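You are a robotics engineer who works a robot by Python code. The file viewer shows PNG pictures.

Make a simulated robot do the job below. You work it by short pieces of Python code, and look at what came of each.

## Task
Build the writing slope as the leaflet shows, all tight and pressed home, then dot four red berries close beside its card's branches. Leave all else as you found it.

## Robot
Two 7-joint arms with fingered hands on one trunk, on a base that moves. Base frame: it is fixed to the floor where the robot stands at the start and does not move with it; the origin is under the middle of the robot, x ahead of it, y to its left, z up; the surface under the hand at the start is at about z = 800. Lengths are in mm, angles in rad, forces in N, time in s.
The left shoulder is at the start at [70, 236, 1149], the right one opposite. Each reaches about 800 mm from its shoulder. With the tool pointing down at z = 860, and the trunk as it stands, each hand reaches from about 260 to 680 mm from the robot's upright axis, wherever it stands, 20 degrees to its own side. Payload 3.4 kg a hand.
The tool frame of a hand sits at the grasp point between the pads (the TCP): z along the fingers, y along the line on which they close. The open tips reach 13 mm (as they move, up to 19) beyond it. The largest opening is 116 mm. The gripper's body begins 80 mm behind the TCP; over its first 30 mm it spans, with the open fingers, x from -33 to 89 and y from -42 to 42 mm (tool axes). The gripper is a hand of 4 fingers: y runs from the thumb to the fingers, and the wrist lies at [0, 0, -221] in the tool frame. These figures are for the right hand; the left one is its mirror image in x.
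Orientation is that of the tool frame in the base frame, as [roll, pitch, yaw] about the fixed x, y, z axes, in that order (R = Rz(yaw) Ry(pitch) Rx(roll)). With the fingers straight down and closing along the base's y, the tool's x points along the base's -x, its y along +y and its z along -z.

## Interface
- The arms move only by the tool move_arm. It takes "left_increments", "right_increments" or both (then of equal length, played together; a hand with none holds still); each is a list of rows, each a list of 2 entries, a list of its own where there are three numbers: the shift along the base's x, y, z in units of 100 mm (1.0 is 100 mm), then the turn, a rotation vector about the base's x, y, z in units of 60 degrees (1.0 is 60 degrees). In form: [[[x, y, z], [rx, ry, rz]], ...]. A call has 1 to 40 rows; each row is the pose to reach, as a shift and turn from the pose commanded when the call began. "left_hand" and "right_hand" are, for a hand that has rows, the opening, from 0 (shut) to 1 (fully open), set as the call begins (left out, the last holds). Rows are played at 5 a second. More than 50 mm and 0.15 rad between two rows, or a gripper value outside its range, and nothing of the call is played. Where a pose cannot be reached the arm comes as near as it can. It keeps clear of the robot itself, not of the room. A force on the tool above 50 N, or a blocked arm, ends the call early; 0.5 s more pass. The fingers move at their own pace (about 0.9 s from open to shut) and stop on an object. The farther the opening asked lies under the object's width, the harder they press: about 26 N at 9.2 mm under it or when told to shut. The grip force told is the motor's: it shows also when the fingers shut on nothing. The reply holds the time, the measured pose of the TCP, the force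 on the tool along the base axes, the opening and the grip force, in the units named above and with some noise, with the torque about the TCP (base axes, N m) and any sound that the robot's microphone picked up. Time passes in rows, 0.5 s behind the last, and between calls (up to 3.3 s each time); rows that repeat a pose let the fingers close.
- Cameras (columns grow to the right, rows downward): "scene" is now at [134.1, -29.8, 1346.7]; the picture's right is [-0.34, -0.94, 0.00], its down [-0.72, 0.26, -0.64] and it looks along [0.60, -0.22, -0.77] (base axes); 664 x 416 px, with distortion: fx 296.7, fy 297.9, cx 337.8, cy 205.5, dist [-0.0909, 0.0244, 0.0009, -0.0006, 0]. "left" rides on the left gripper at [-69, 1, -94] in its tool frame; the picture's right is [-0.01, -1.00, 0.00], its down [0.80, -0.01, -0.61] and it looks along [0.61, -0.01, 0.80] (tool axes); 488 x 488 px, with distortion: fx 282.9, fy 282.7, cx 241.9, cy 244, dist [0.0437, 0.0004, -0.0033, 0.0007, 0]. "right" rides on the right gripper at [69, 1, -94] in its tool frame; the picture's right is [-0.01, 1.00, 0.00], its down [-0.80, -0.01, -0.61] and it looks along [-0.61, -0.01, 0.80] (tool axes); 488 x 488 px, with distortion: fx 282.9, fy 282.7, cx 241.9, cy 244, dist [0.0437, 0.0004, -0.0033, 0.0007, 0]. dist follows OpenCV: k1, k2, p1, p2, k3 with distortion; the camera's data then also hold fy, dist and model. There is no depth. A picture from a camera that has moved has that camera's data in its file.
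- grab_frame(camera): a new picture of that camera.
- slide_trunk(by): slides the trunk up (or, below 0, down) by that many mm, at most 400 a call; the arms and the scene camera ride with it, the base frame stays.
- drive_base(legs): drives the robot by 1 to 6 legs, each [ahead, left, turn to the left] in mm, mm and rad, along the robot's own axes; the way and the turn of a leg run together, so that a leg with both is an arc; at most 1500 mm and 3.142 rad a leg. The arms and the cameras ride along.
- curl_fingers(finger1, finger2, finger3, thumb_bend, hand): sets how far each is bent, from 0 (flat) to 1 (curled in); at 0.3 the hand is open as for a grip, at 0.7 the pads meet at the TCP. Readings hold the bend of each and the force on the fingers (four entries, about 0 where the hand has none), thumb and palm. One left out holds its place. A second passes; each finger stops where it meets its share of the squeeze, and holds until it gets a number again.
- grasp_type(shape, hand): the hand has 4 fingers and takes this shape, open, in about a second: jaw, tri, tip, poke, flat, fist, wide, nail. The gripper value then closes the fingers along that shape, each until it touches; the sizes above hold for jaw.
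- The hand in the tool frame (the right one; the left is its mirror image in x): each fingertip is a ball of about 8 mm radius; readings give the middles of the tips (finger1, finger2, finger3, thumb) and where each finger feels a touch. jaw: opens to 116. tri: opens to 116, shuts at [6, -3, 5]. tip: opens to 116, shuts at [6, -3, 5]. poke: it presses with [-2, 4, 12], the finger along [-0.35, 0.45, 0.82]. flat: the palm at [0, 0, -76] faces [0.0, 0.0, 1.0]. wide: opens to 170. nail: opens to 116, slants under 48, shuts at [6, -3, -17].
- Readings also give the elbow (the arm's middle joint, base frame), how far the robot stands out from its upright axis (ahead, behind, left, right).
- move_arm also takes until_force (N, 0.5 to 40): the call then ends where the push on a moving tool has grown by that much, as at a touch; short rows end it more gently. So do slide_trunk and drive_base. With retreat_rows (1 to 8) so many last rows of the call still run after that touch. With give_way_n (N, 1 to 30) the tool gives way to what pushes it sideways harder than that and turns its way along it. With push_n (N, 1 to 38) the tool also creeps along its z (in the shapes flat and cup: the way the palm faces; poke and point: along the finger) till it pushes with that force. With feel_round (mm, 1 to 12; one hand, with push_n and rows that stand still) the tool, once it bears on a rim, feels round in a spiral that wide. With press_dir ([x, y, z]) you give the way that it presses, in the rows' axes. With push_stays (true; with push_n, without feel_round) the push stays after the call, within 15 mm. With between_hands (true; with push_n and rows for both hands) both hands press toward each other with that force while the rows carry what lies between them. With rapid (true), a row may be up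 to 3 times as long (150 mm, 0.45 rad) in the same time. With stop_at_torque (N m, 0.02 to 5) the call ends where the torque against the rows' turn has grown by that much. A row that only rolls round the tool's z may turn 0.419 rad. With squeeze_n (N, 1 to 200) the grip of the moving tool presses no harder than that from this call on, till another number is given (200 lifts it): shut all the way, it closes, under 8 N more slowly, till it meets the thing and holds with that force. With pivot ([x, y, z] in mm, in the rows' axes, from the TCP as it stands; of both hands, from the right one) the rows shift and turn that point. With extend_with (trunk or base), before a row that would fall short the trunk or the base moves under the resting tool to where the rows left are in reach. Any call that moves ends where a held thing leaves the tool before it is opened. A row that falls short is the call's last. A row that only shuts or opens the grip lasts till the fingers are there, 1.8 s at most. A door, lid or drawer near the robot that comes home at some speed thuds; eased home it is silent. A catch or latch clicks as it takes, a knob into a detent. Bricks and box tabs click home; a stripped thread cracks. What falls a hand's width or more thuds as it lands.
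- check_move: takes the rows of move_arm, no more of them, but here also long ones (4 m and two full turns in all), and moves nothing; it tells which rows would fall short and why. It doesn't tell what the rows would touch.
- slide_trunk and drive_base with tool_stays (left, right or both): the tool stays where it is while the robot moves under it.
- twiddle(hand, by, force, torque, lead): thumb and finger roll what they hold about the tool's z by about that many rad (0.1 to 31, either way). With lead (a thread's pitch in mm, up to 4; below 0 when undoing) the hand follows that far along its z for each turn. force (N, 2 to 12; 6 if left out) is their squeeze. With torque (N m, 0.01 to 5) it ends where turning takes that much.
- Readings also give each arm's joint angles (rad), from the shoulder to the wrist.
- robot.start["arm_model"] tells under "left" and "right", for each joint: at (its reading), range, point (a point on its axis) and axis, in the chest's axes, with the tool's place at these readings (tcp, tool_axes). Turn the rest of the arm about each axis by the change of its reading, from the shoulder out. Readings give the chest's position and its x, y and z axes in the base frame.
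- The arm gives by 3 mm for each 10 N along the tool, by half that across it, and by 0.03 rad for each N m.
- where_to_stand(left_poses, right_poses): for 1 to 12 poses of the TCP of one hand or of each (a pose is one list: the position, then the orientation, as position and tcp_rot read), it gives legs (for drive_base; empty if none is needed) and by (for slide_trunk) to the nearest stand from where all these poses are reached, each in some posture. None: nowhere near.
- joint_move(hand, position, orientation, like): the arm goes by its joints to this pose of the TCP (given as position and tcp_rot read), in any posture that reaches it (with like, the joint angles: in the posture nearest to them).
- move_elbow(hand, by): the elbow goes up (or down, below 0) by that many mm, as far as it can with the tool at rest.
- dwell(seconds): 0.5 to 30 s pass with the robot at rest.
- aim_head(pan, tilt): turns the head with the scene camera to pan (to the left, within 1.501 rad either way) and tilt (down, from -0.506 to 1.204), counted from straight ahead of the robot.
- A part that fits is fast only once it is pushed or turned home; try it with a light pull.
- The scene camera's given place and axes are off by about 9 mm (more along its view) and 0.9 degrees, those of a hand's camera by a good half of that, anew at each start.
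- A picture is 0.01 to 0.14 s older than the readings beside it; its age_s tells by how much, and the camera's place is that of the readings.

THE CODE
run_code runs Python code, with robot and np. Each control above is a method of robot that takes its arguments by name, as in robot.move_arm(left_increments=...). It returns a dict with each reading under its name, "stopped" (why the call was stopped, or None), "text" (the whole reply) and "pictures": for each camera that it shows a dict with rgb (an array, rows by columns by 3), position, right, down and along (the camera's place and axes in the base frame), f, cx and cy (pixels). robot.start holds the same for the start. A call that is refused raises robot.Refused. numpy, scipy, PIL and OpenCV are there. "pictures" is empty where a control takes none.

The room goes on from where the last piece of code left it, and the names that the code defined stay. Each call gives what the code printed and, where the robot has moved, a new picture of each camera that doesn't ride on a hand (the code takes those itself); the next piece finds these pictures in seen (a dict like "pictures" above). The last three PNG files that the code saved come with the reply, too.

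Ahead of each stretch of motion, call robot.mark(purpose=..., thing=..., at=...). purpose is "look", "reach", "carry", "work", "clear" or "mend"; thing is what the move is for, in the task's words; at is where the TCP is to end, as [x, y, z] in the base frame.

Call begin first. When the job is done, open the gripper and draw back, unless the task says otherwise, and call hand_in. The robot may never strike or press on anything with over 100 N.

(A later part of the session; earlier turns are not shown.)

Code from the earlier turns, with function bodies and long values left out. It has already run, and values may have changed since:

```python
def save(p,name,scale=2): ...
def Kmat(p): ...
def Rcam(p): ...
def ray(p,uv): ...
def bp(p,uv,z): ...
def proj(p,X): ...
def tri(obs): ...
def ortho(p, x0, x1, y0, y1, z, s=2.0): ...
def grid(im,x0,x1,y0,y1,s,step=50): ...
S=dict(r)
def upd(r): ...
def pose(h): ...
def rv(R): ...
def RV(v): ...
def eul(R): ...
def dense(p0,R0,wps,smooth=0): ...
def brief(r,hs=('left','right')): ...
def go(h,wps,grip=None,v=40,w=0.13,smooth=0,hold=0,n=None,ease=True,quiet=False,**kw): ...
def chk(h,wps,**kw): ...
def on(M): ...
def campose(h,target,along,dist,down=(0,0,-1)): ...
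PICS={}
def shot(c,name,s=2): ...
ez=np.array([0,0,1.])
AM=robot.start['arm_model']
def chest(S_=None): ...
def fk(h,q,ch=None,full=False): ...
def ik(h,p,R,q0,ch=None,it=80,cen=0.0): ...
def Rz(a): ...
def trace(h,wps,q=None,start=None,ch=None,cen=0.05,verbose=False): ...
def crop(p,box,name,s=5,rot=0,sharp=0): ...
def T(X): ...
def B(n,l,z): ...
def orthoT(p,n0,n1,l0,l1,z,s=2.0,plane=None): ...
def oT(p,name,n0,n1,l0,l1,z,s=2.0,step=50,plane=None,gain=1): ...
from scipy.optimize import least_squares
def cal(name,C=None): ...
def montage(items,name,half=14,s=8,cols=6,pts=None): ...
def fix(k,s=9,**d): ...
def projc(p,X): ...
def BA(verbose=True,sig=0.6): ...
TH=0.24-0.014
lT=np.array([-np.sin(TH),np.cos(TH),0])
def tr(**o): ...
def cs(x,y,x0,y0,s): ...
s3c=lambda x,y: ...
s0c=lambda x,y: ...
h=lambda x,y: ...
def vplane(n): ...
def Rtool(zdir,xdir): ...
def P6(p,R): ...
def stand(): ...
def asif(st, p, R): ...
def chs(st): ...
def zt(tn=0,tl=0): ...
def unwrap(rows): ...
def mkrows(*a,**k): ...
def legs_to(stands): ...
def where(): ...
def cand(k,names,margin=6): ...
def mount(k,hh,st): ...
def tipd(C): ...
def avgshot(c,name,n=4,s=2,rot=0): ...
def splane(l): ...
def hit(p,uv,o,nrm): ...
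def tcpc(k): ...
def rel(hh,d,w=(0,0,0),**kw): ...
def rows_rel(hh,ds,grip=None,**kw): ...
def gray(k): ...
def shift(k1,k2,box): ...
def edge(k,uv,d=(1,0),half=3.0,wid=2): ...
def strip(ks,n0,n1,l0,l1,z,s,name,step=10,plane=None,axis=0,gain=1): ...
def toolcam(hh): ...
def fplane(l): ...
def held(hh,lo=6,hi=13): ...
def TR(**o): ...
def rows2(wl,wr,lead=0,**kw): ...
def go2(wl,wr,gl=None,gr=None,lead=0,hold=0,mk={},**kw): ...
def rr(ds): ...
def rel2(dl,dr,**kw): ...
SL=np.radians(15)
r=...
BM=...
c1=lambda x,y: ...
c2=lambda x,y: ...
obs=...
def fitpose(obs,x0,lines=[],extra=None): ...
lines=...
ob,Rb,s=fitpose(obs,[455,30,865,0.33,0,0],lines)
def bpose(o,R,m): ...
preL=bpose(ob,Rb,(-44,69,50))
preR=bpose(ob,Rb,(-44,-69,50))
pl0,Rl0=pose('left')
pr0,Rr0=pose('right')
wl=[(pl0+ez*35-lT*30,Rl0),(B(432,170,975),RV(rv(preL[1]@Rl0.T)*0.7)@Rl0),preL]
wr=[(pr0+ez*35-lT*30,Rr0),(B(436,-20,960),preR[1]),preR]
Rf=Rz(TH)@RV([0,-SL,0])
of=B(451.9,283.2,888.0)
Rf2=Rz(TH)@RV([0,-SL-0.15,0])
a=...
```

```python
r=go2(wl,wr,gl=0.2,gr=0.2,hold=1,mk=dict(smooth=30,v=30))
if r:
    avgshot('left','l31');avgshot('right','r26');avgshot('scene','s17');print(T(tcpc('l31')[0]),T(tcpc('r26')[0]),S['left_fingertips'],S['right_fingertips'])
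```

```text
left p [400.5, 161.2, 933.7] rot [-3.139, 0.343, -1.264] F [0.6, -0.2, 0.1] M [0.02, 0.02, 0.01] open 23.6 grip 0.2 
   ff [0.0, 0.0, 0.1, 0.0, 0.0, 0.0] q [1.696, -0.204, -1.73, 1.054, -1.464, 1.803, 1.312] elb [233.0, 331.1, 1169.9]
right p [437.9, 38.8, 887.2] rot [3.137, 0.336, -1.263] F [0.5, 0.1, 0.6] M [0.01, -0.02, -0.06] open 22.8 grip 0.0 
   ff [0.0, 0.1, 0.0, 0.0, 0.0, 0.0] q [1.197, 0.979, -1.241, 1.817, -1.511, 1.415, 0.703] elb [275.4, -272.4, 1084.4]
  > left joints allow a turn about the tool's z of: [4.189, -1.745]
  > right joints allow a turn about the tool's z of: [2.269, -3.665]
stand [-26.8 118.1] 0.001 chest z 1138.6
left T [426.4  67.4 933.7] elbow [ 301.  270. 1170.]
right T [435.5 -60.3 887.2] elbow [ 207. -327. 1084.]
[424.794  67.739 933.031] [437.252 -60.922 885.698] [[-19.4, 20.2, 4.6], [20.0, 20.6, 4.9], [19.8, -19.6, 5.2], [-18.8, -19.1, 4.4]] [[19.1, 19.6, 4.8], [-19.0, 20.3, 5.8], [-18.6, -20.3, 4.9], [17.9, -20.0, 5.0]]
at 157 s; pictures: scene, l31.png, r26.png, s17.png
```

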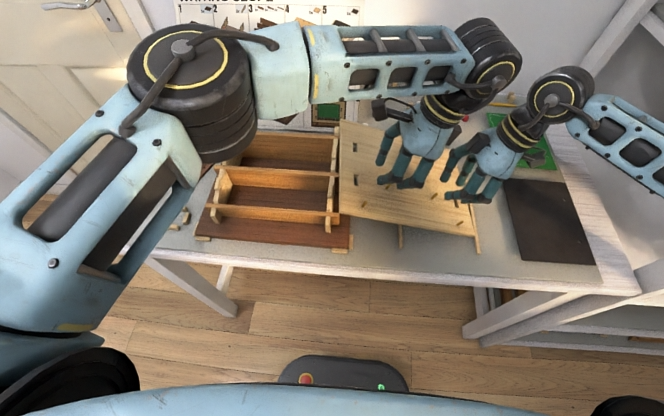

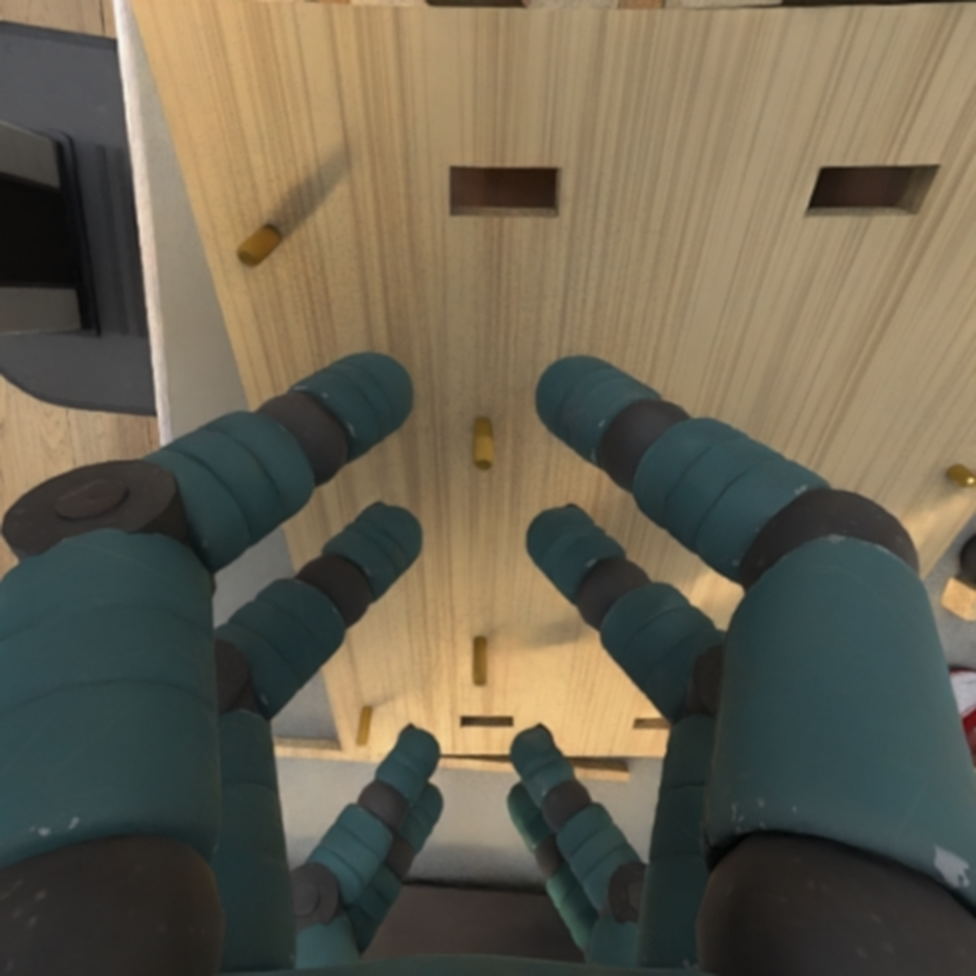

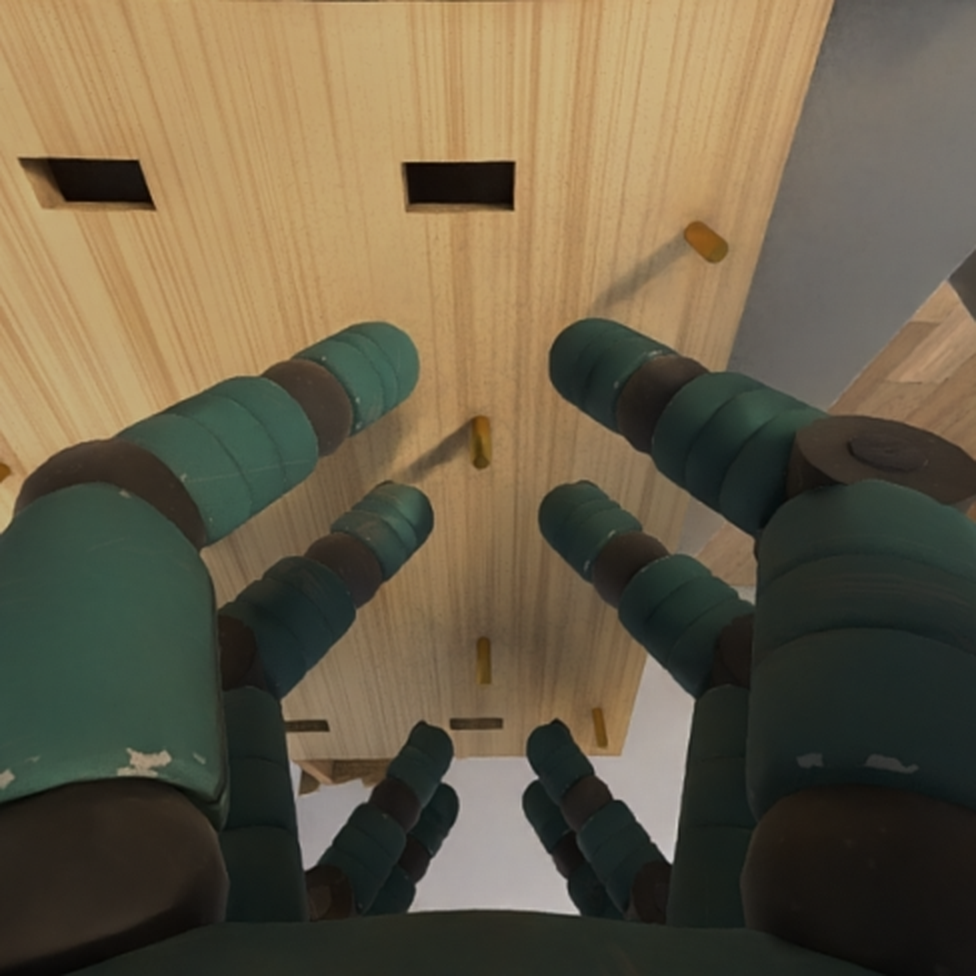

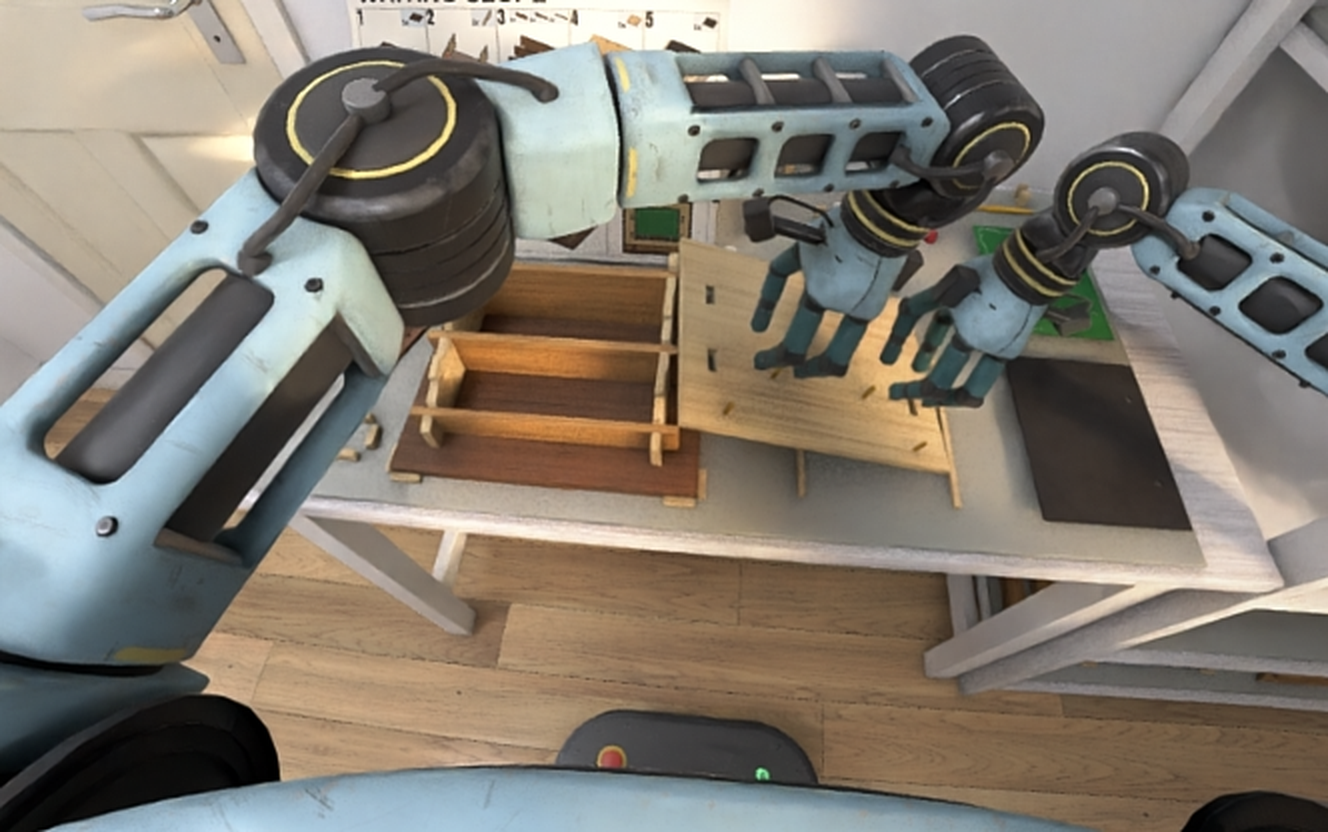

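```python
def slotc(s0,t0,Ls=24.3,Ws=9.4): return {(a,b):(s0+a*Ls/2,t0+b*Ws/2,0) for a in(-1,1) for b in(-1,1)}
fl=slotc(-40,110);bl=slotc(40,110);fr=slotc(-40,-110);br=slotc(40,-110)
oL=[(h(450,166),fl[-1,1]),(h(560,167),fl[1,1]),(h(559,215),fl[1,-1]),(h(449,215),fl[-1,-1]),(h(819,167),bl[-1,1]),(h(939,165),bl[1,1]),(h(918,214),bl[1,-1]),(h(806,215),bl[-1,-1]),(h(487,721),BM['TS_fr'])]
oR=[(h(402,162),fr[1,-1]),(h(515,161),fr[-1,-1]),(h(515,209),fr[-1,1]),(h(406,211),fr[1,1]),(h(18,157),br[1,-1]),(h(140,160),br[-1,-1]),(h(156,209),br[-1,1]),(h(42,209),br[1,1]),(h(477,723),BM['TS_fl'])]
FIT={}
for k,ob_,studs,ln in [('l31',oL,dict(CL=((483,425),(484,461)),CR=((479,640),(479,681)),LL=((270,235),(250,254)),LR=((366,710),(361,741))),[((480,7),'fl','bl'),((900,3),'fl','bl'),((480,755),'fr','br'),((300,737*0+600),None,None)]),
                  ('r26',oR,dict(CR=((480,424),(482,460)),CL=((484,641),(485,680)),LR=((697,233),(715,251)),LL=((597,711),(602,743))),[((490,757),'fl','bl')])]:
    lines=[(k,edge(k,h(*u),(0,1)),BM[a],BM[b]) for u,a,b in ln if a]
    o_,R_,s=fitpose([(k,u,m) for u,m in ob_],[474.6,26.7,863,.339,.017,.082],lines);FIT[k]=(o_,R_);print(k,s.x,np.abs(s.fun).max().round(1))
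    p=cal(k);pt,Rt_=tcpc(k)
    for n_,(b_,t_) in studs.items():
        X=hit(p,h(*b_),o_,R_[:,2]);m=R_.T@(X-o_)
        hs=np.arange(10,26,0.1);e=[np.linalg.norm(projc(p,X+R_[:,2]*a)[0]-h(*t_)) for a in hs]
        print('  ',n_,m.round(1),'height',hs[np.argmin(e)].round(1),'in tool',(Rt_.T@(X-pt)).round(1))
    print('   board axes in tool',(Rt_.T@R_).round(3).tolist())
```

```text
l31 [473.943  26.74  863.42    0.338   0.006   0.082] 1.3
   CL [-44.   49.7   0. ] height 18.3 in tool [16.2 -1.4 51. ]
   CR [-44.4 -50.3  -0. ] height 18.5 in tool [116.2  -1.1  50.3]
   LL [-94.3  99.9  -0. ] height 14.6 in tool [-33.9  49.   51.6]
   LR [ -95.2 -101.8    0. ] height 14.3 in tool [167.7  49.6  50.2]
   board axes in tool [[-0.001, -1.0, -0.007], [-1.0, 0.001, 0.005], [-0.005, 0.007, -1.0]]
r26 [475.314  25.458 862.992   0.341   0.003   0.08 ] 0.7
   CR [-43.7 -49.4  -0. ] height 18.4 in tool [-21.3  -1.6  49.6]
   CL [-43.9  50.4  -0. ] height 17.6 in tool [-121.1   -1.3   49.4]
   LR [-94.8 -99.5   0. ] height 13.6 in tool [28.9 49.5 50.4]
   LL [-94.2 101.5  -0. ] height 14.7 in tool [-172.1   49.1   50. ]
   board axes in tool [[-0.001, -1.0, 0.002], [-1.0, 0.001, 0.015], [-0.015, -0.002, -1.0]]
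at 157 s; pictures: none, as the robot has not moved
```

```python
def tool_d(hh,v): return T(pose(hh)[1]@np.array(v,float))
dl=[tool_d('left',(-3.1*f,-1.7*f,37*g)) for f,g in [(.6,.25),(1,.55),(1,.82),(1,1),(1,1)]]
dr=[tool_d('right',(-2.5*f,-1.6*f,35.6*g)) for f,g in [(.6,.25),(1,.55),(1,.82),(1,1),(1,1)]]
r=rel2(dl,dr)
avgshot('left','l32');avgshot('right','r27')
```

```text
left p [396.3, 175.9, 900.5] rot [-3.137, 0.343, -1.264] F [-0.2, -0.4, 0.5] M [-0.02, 0.01, -0.01] open 23.6 grip 0.0 
   ff [0.1, 0.3, 0.0, 0.0, 0.0, 0.0] q [1.648, -0.143, -1.772, 1.134, -1.497, 1.742, 1.335] elb [236.4, 348.8, 1156.6]
right p [435.4, 53.6, 854.6] rot [3.137, 0.336, -1.263] F [-0.2, 0.2, 0.5] M [0.0, 0.03, 0.02] open 22.8 grip 0.0 
   ff [0.0, 0.1, 0.0, 0.1, 0.1, 0.0] q [1.148, 0.934, -1.276, 1.792, -1.569, 1.354, 0.712] elb [279.9, -265.5, 1073.5]
  > left_touch: [-, [21.5, 21.4, 14.0], -, -]
  > left joints allow a turn about the tool's z of: [4.189, -1.745]
  > right joints allow a turn about the tool's z of: [2.269, -3.665]
left T [425.6  82.6 900.5] F(T) [-0.3 -0.3  0.5] M(T) [-0.02  0.01 -0.01]
right T [436.3 -45.3 854.6] F(T) [-0.2  0.2  0.5] M(T) [0.01 0.03 0.02]
at 158 s; pictures: scene, l32.png, r27.png
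```

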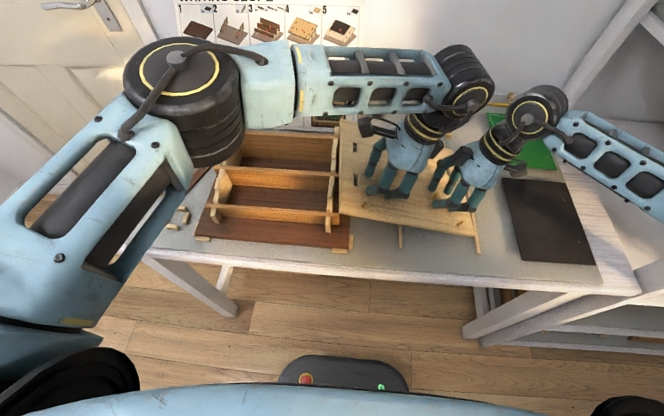

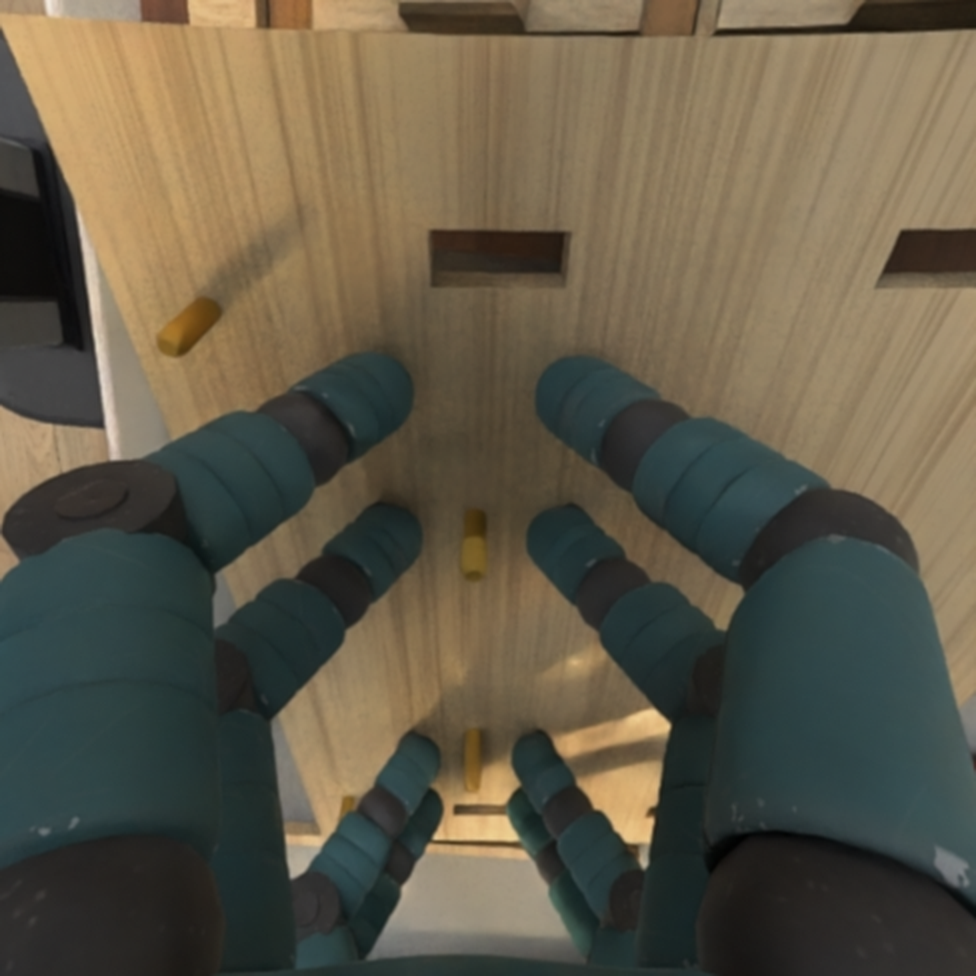

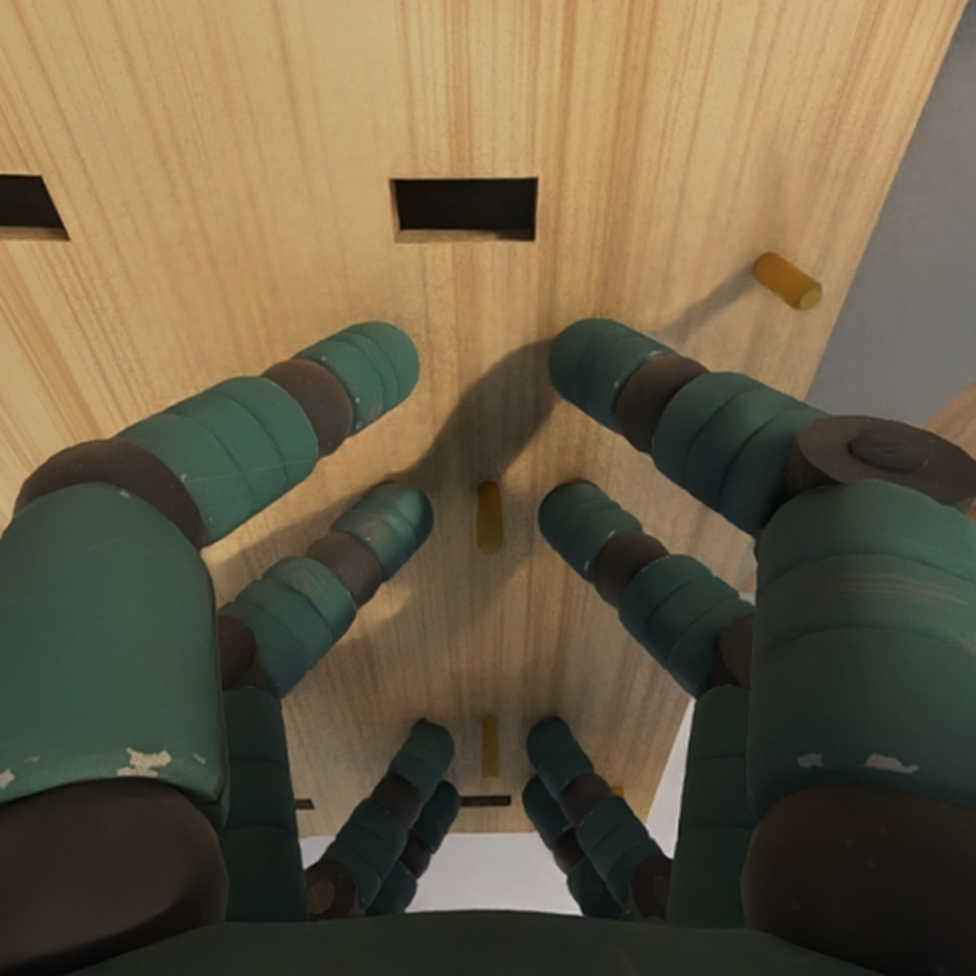

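```python
import time
where()
print(ob,T(ob),eul(Rb))
avgshot('scene','s40');avgshot('left','l33');avgshot('right','r28')
```

```text
stand [-26.8 118.1] 0.001 chest z 1138.6
left T [425.6  82.6 900.5] elbow [ 309.  287. 1157.]
right T [436.3 -45.3 854.6] elbow [ 213. -321. 1074.]
[456.565 132.345 863.036] [474.611  26.672 863.036] [0.339 0.003 0.309]
at 158 s; pictures: s40.png, l33.png, r28.png
```

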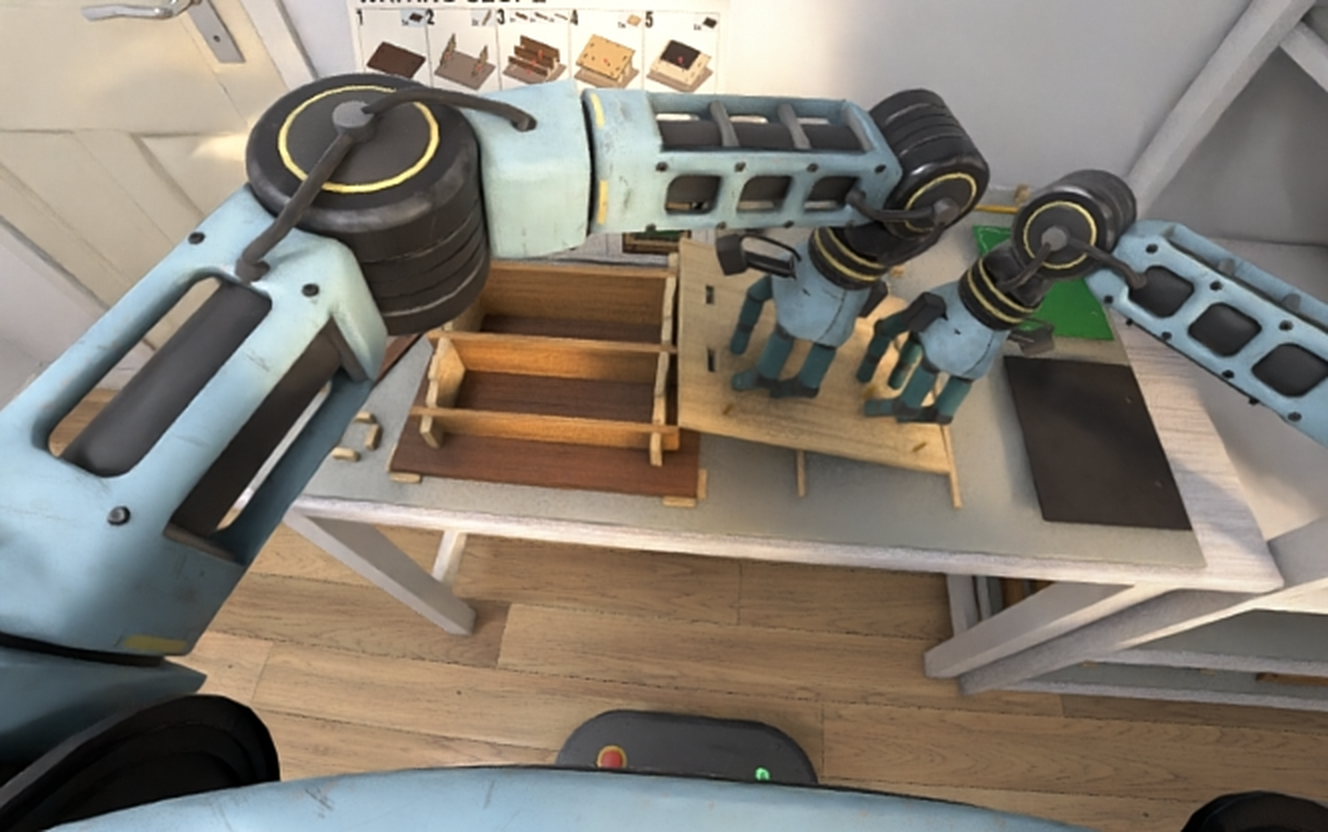

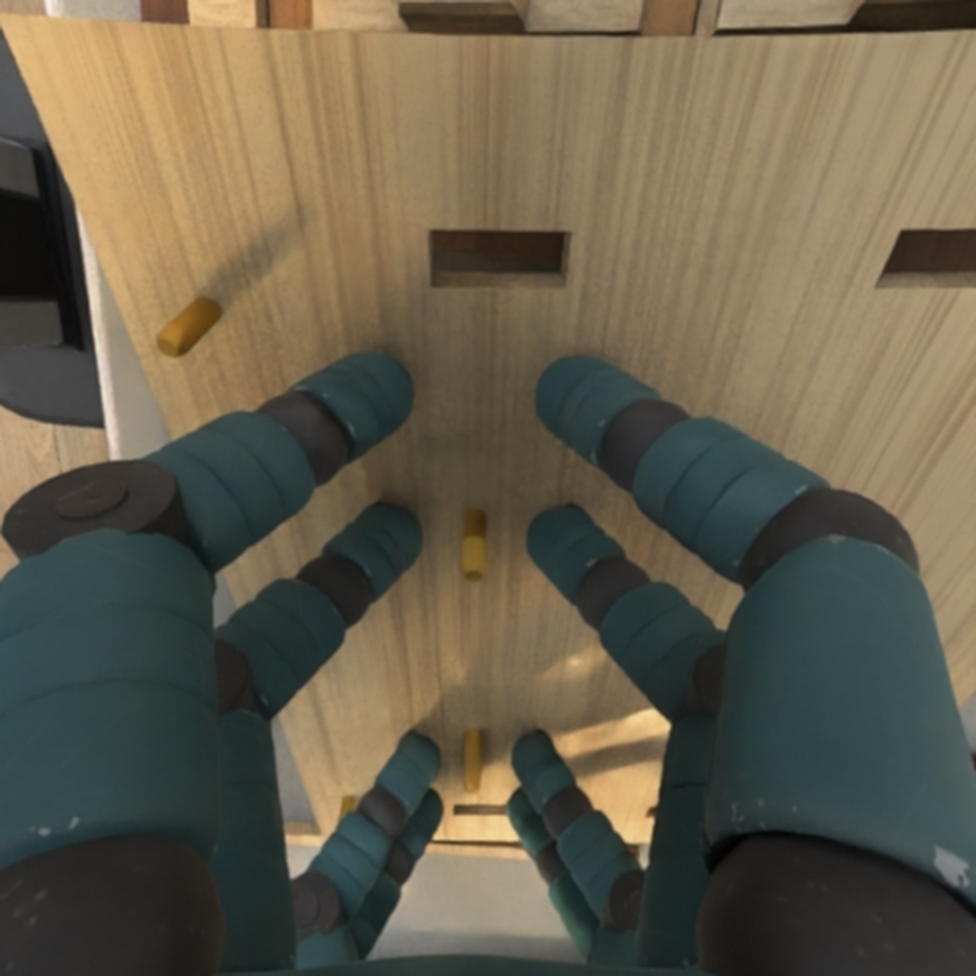

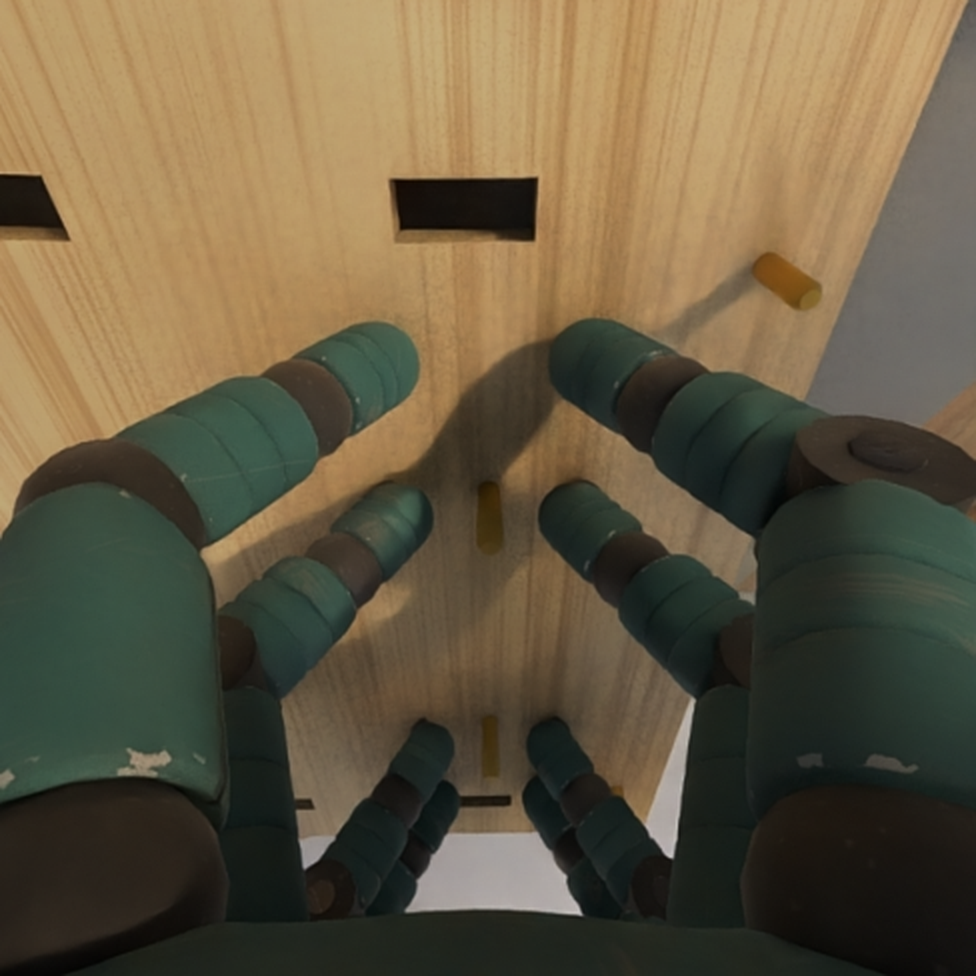

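```python
robot.mark(purpose="mend",thing="top board",at=[float(x) for x in S['left_position']])
r=rel2([(0,0,0)]*3,[(0,0,0)]*3,left_hand=0,right_hand=0,squeeze_n=200)
print(r['text'])
avgshot('left','l34');avgshot('right','r29')
```

```text
left p [394.4, 179.5, 898.5] rot [-3.137, 0.342, -1.262] F [-2.6, 4.0, 0.9] M [-0.02, -0.07, 0.03] open 0.0 grip 25.7 
   ff [0.0, 0.0, 0.0, 0.0, 0.0, 0.0] q [1.646, -0.141, -1.772, 1.138, -1.497, 1.742, 1.337] elb [235.8, 349.6, 1154.1]
right p [434.7, 56.2, 855.7] rot [3.137, 0.34, -1.263] F [-0.3, 4.2, 1.9] M [0.01, 0.01, -0.01] open 0.0 grip 26.0 
   ff [0.0, 0.1, 0.0, 0.1, 0.0, 0.1] q [1.148, 0.932, -1.274, 1.792, -1.569, 1.353, 0.714] elb [280.0, -265.5, 1070.6]
  > left_mean force: [-0.24, 1.22, 0.92]
  > right_mean force: [-0.05, 0.99, 0.36]
  > left joints allow a turn about the tool's z of: [4.189, -1.745]
  > right joints allow a turn about the tool's z of: [2.269, -3.665]
left T [424.6  86.6 898.5] F(T) [-1.6  4.5  0.9] M(T) [-0.04 -0.06  0.03]
right T [436.2 -42.6 855.7] F(T) [0.6 4.2 1.9] M(T) [ 0.01  0.01 -0.01]
time: 160.3
left_position: [394.4, 179.5, 898.5]
left_tcp_rot: [-3.137, 0.342, -1.262]
left_wrist_force: [-2.6, 4.0, 0.9]
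left_mean force: [-0.24, 1.22, 0.92]
left_moment: [-0.02, -0.07, 0.03]
left_opening: 0.0
left_grip_force: 25.7
left_shape: jaw
left_bend: [0.71, 0.74, 0.72, 0.72]
left_finger forces: [0.0, 0.0, 0.0, 0.0, 0.0, 0.0]
left_fingertips: [[-19.2, 5.4, 4.0], [19.3, 0.4, 0.6], [18.9, -4.8, 2.9], [-18.4, -4.2, 3.6]]
left_joint angles: [1.646, -0.141, -1.772, 1.138, -1.497, 1.742, 1.337]
left_elbow: [235.8, 349.6, 1154.1]
right_position: [434.7, 56.2, 855.7]
right_tcp_rot: [3.137, 0.34, -1.263]
right_wrist_force: [-0.3, 4.2, 1.9]
right_mean force: [-0.05, 0.99, 0.36]
right_moment: [0.01, 0.01, -0.01]
right_opening: 0.0
right_grip_force: 26.0
right_shape: jaw
right_bend: [0.71, 0.73, 0.72, 0.73]
right_finger forces: [0.0, 0.1, 0.0, 0.1, 0.0, 0.1]
right_fingertips: [[18.3, 6.3, 4.2], [-19.5, 1.6, 1.9], [-19.2, -4.3, 3.2], [18.7, -3.0, 3.2]]
right_joint angles: [1.148, 0.932, -1.274, 1.792, -1.569, 1.353, 0.714]
right_elbow: [280.0, -265.5, 1070.6]
left joints allow a turn about the tool's z of: [4.189, -1.745]
right joints allow a turn about the tool's z of: [2.269, -3.665]
trunk travel left (down, up): [-649.0, 291.0]
robot x, y, heading: [-52.7, 109.2, 0.228]
stands out: [523.0, 263.0, 295.0, 511.0]
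chest position: [-51.6, 109.2, 1138.7]
chest axes: [[0.9741, 0.226, -0.0023], [-0.226, 0.9741, 0.0001], [0.0023, 0.0004, 1.0]]
head pan, tilt: [0.099, 1.0]
at 160 s; pictures: scene, l34.png, r29.png
```

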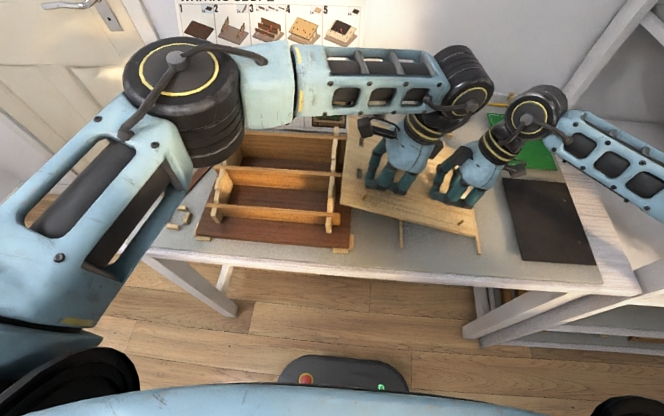

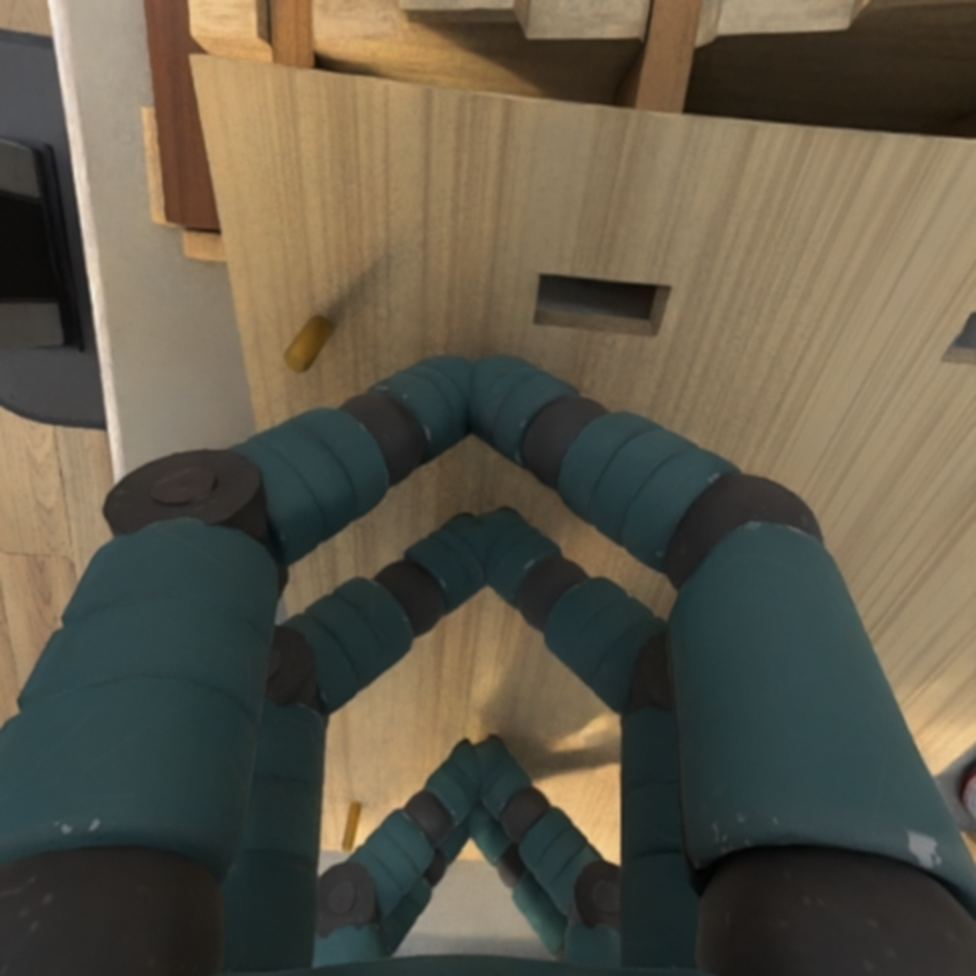

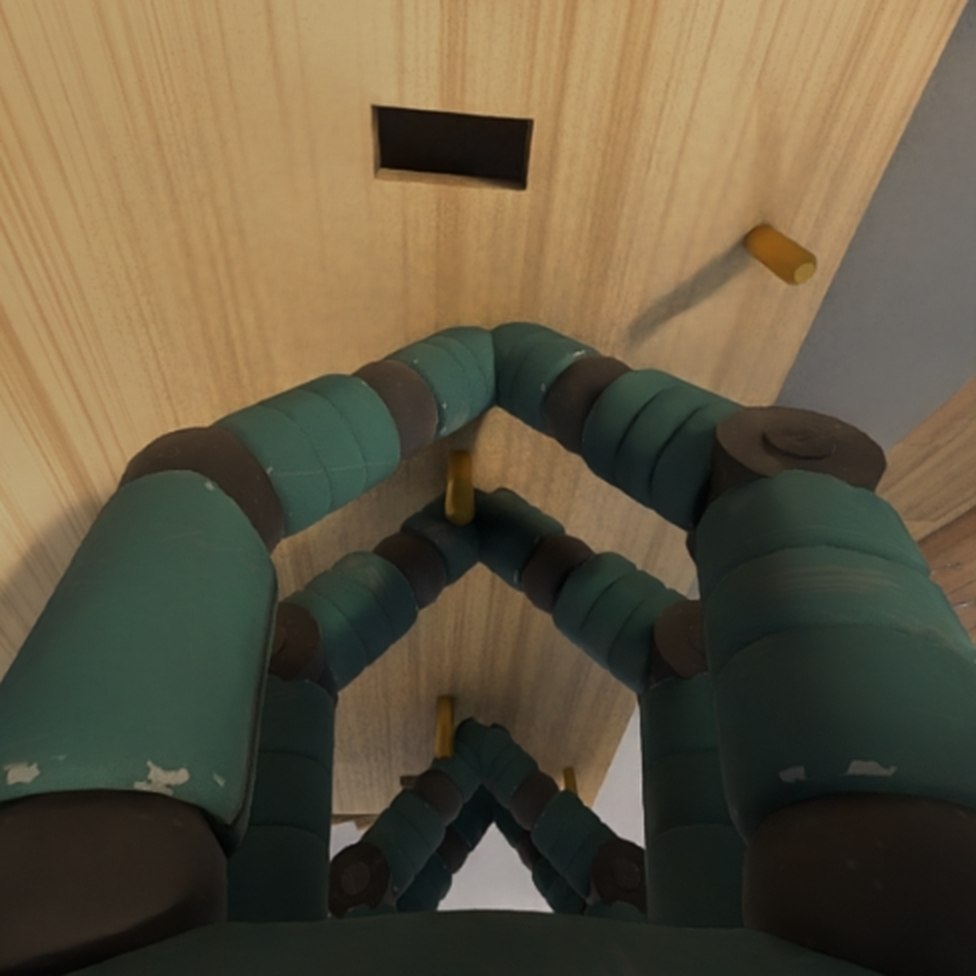

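```python
obsL=[('l34',h(538,274),(-52.15,114.7,0)),('l34',h(671,286),(-27.85,114.7,0)),('l34',h(657,336),(-27.85,105.3,0)),('l34',h(534,323),(-52.15,105.3,0)),('l34',h(191,54),(-110.5,140,0)),('l34',h(298,361),(-94.5,100,14)),('l34',h(356,804),(-94.5,-100,0))]
obsR=[('r29',h(372,104),(-27.85,-114.7,0)),('r29',h(533,118),(-52.15,-114.7,0)),('r29',h(527,189),(-52.15,-105.3,0)),('r29',h(374,178),(-27.85,-105.3,0)),('r29',h(805,272),(-94.5,-100,14)),('r29',h(460,515),(-44,-50,18)),('r29',h(445,700),(-44,50,0))]
x0=np.r_[T(ob),0.34,0,0.05]
for o_,ln in((obsL[:-1],[('l34',h(970,139),(-110,140,0),(110,140,0))]),(obsR[:-1],[]),(obsL+obsR,[('l34',h(970,139),(-110,140,0),(110,140,0))])):
    o,R,s=fitpose(o_,x0,ln);print(T(o).round(1),eul(Rz(-TH)@R).round(3),s.fun.round(1))
ob2,Rb2=o,R
for m in [(-110.5,140,-9),(112,140,-9),(112,-140,-9),(-110.5,-140,-9),(-110.5,50,-9),(-110.5,0,-9)]:print(m,T(ob2+Rb2@np.array(m)).round(1))
avgshot('scene','s41')
p=cal('s41')
for uv in [(800,452),(802,494),(957,505),(945,430)]:print(uv,T(bp(p,h(*uv),816)).round(1))
```

```text
[485.1  18.1 862.3] [ 0.299 -0.014 -0.004] [ 1.7 -0.3  0.   0.2 -0.1 -0.2 -0.   0.3 -0.8  0.8 -0.1 -3.3 -0.4]
[485.2  18.3 859.5] [ 0.286  0.005 -0.003] [-0.7 -0.   0.9  0.6 -0.1  0.6  0.2 -0.2  0.2 -0.6 -0.4 -0.3]
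[485.   18.2 860.9] [ 0.304 -0.001 -0.003] [ 2.   0.2 -0.1  0.5 -0.2 -0.   0.2  0.6 -1.   1.   0.5 -2.5 -0.3  2.7 -0.3  0.7  0.5  0.9 -0.3  0.7  0.6  0.2 -0.8 -2.1  0.2 -0.1  0.9 -1.  -1.1]
(-110.5, 140, -9) [374.9 154.8 894.1]
(112, 140, -9) [597.4 154.1 894.4]
(112, -140, -9) [ 596.7 -113.   810.6]
(-110.5, -140, -9) [ 374.2 -112.3  810.3]
(-110.5, 50, -9) [374.6  68.9 867.1]
(-110.5, 0, -9) [374.5  21.2 852.2]
(800, 452) [385.4  35.8 816. ]
(802, 494) [340.4  34.8 816. ]
(957, 505) [ 340.4 -113.5  816. ]
(945, 430) [ 423.  -114.2  816. ]
at 160 s; pictures: s41.png
```

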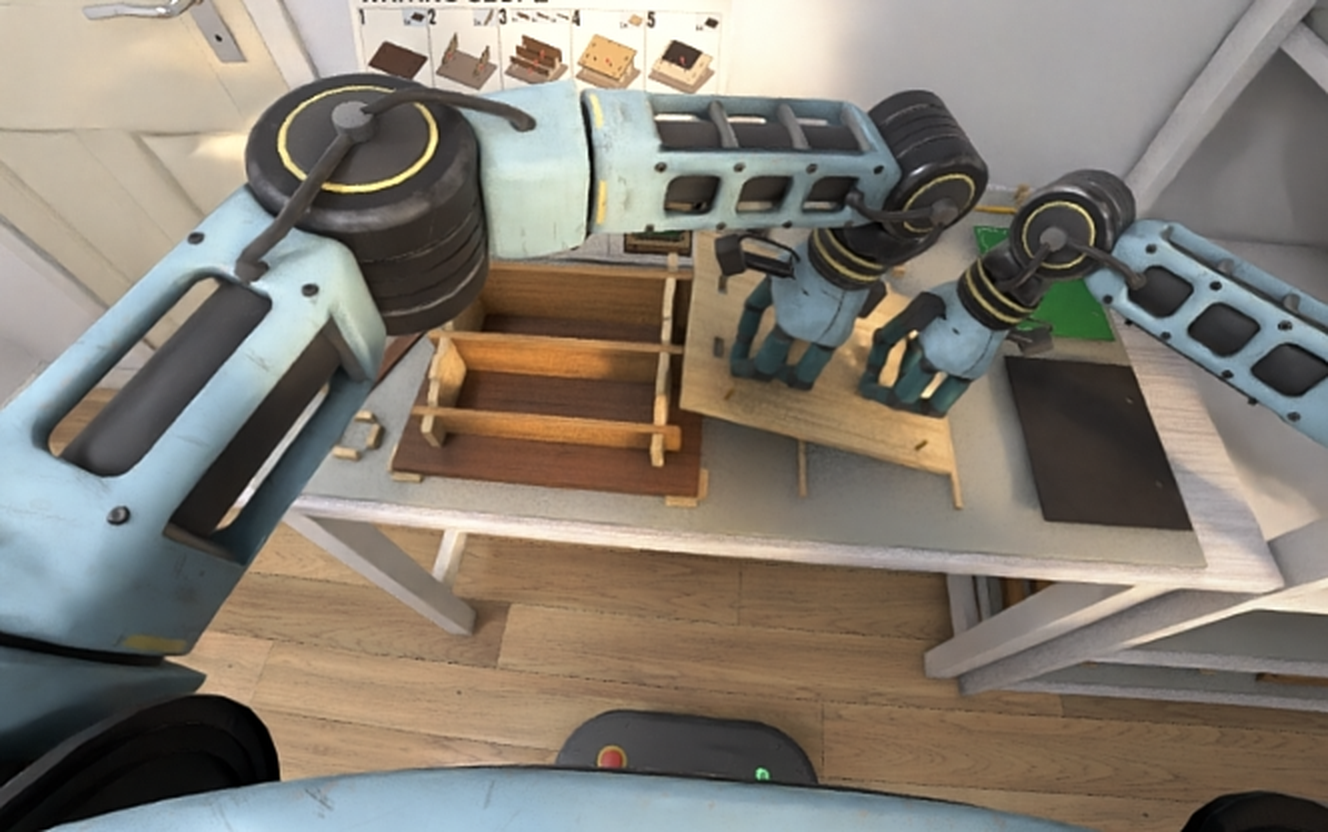

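```python
def fpose(o,R,m,nose=0):
    # pinch from the front: z along +s (nose>0: pointing down), thumb up
    Q=R@RV([0,nose,0]);return o+R@np.array(m,float),Rtool(Q[:,0],-Q[:,1])
def spose(o,R,m,sg=1,up=1):
    # pinch from the right (sg=1) or left (-1)
    return o+R@np.array(m,float),Rtool(sg*R[:,1],sg*up*R[:,0])
nose=np.radians(7)
pL,RL=pose('left')
W=[(pL+Rb2[:,2]*35,RL),(ob2+Rb2@np.array([-125,54,60.]),fpose(ob2,Rb2,(0,0,0),0.75)[1]),fpose(ob2,Rb2,(-140,54,-1),nose),fpose(ob2,Rb2,(-42,54,-1),nose)]
oh=B(454,283,928);Rh=Rz(TH)
W2=[fpose(B(480,30,950),Rh,(-42,54,-4.5),-0.1),fpose(oh,Rh,(-42,54,-4.5),-0.1),fpose(oh,Rh,(-140,54,-4.5),-0.1)]
for st in [(-27,118,0,0),(-100,150,0,0),(-150,180,0,0),(-150,180,0,-80),(-120,120,0,-80),(-200,180,0,-120)]:
    ch=chs(st);q=np.array(S['left_joint angles']);start=pose('left');out=[]
    for w in W+W2:
        q,worst,el=trace('left',[w],q,start,ch);start=w;out.append((round(worst[0]),round(worst[1],2)))
    print(st,out,q.round(2),T(el).round())
print(np.array(AM['left']['range']).round(2).tolist())
```

```text
(-27, 118, 0, 0) [(0, 0.22), (0, 0.13), (48, 0.0), (23, 0.0), (0, 0.01), (250, 0.0), (445, 0.0)] [ 1.56 -0.29 -2.57  2.51 -2.86  2.01  3.  ] [ 298.  261. 1113.]
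(-100, 150, 0, 0) [(191, 0.0), (1060, 0.0), (477, 0.0), (442, 0.0), (413, 0.0), (335, 0.0), (326, 0.0)] [ 1.97 -0.4  -2.57  2.46 -2.54  2.01 -2.78] [ 204.  265. 1212.]
(-150, 180, 0, 0) [(216, 0.11), (1502, 0.0), (699, 0.0), (509, 0.0), (475, 0.0), (343, 0.0), (328, 0.0)] [ 2.02 -0.4  -2.57  2.34 -2.65  1.98 -2.96] [ 150.  295. 1224.]
(-150, 180, 0, -80) [(212, 0.11), (1117, 0.0), (1016, 0.0), (499, 0.0), (468, 0.0), (312, 0.0), (287, 0.0)] [ 2.37 -0.4  -2.57  2.51 -2.6   1.82 -2.94] [ 106.  295. 1219.]
(-120, 120, 0, -80) [(68, 0.02), (1043, 0.0), (440, 0.0), (397, 0.0), (366, 0.0), (409, 0.0), (384, 0.0)] [ 2.38 -0.4  -2.57  2.51 -2.63  1.95 -2.73] [ 134.  235. 1221.]
(-200, 180, 0, -120) [(225, 0.11), (277, 0.0), (0, 0.08), (0, 0.1), (0, 0.03), (95, 0.0), (97, 0.0)] [ 2.35  0.14 -2.57  2.41 -2.86  1.72  2.79] [  79.  439. 1193.]
[[-1.15, 2.97], [-0.4, 2.57], [-2.57, 2.57], [0.03, 2.51], [-2.86, 2.86], [-2.01, 2.01], [-3.0, 3.0]]
at 160 s; pictures: none, as the robot has not moved
```

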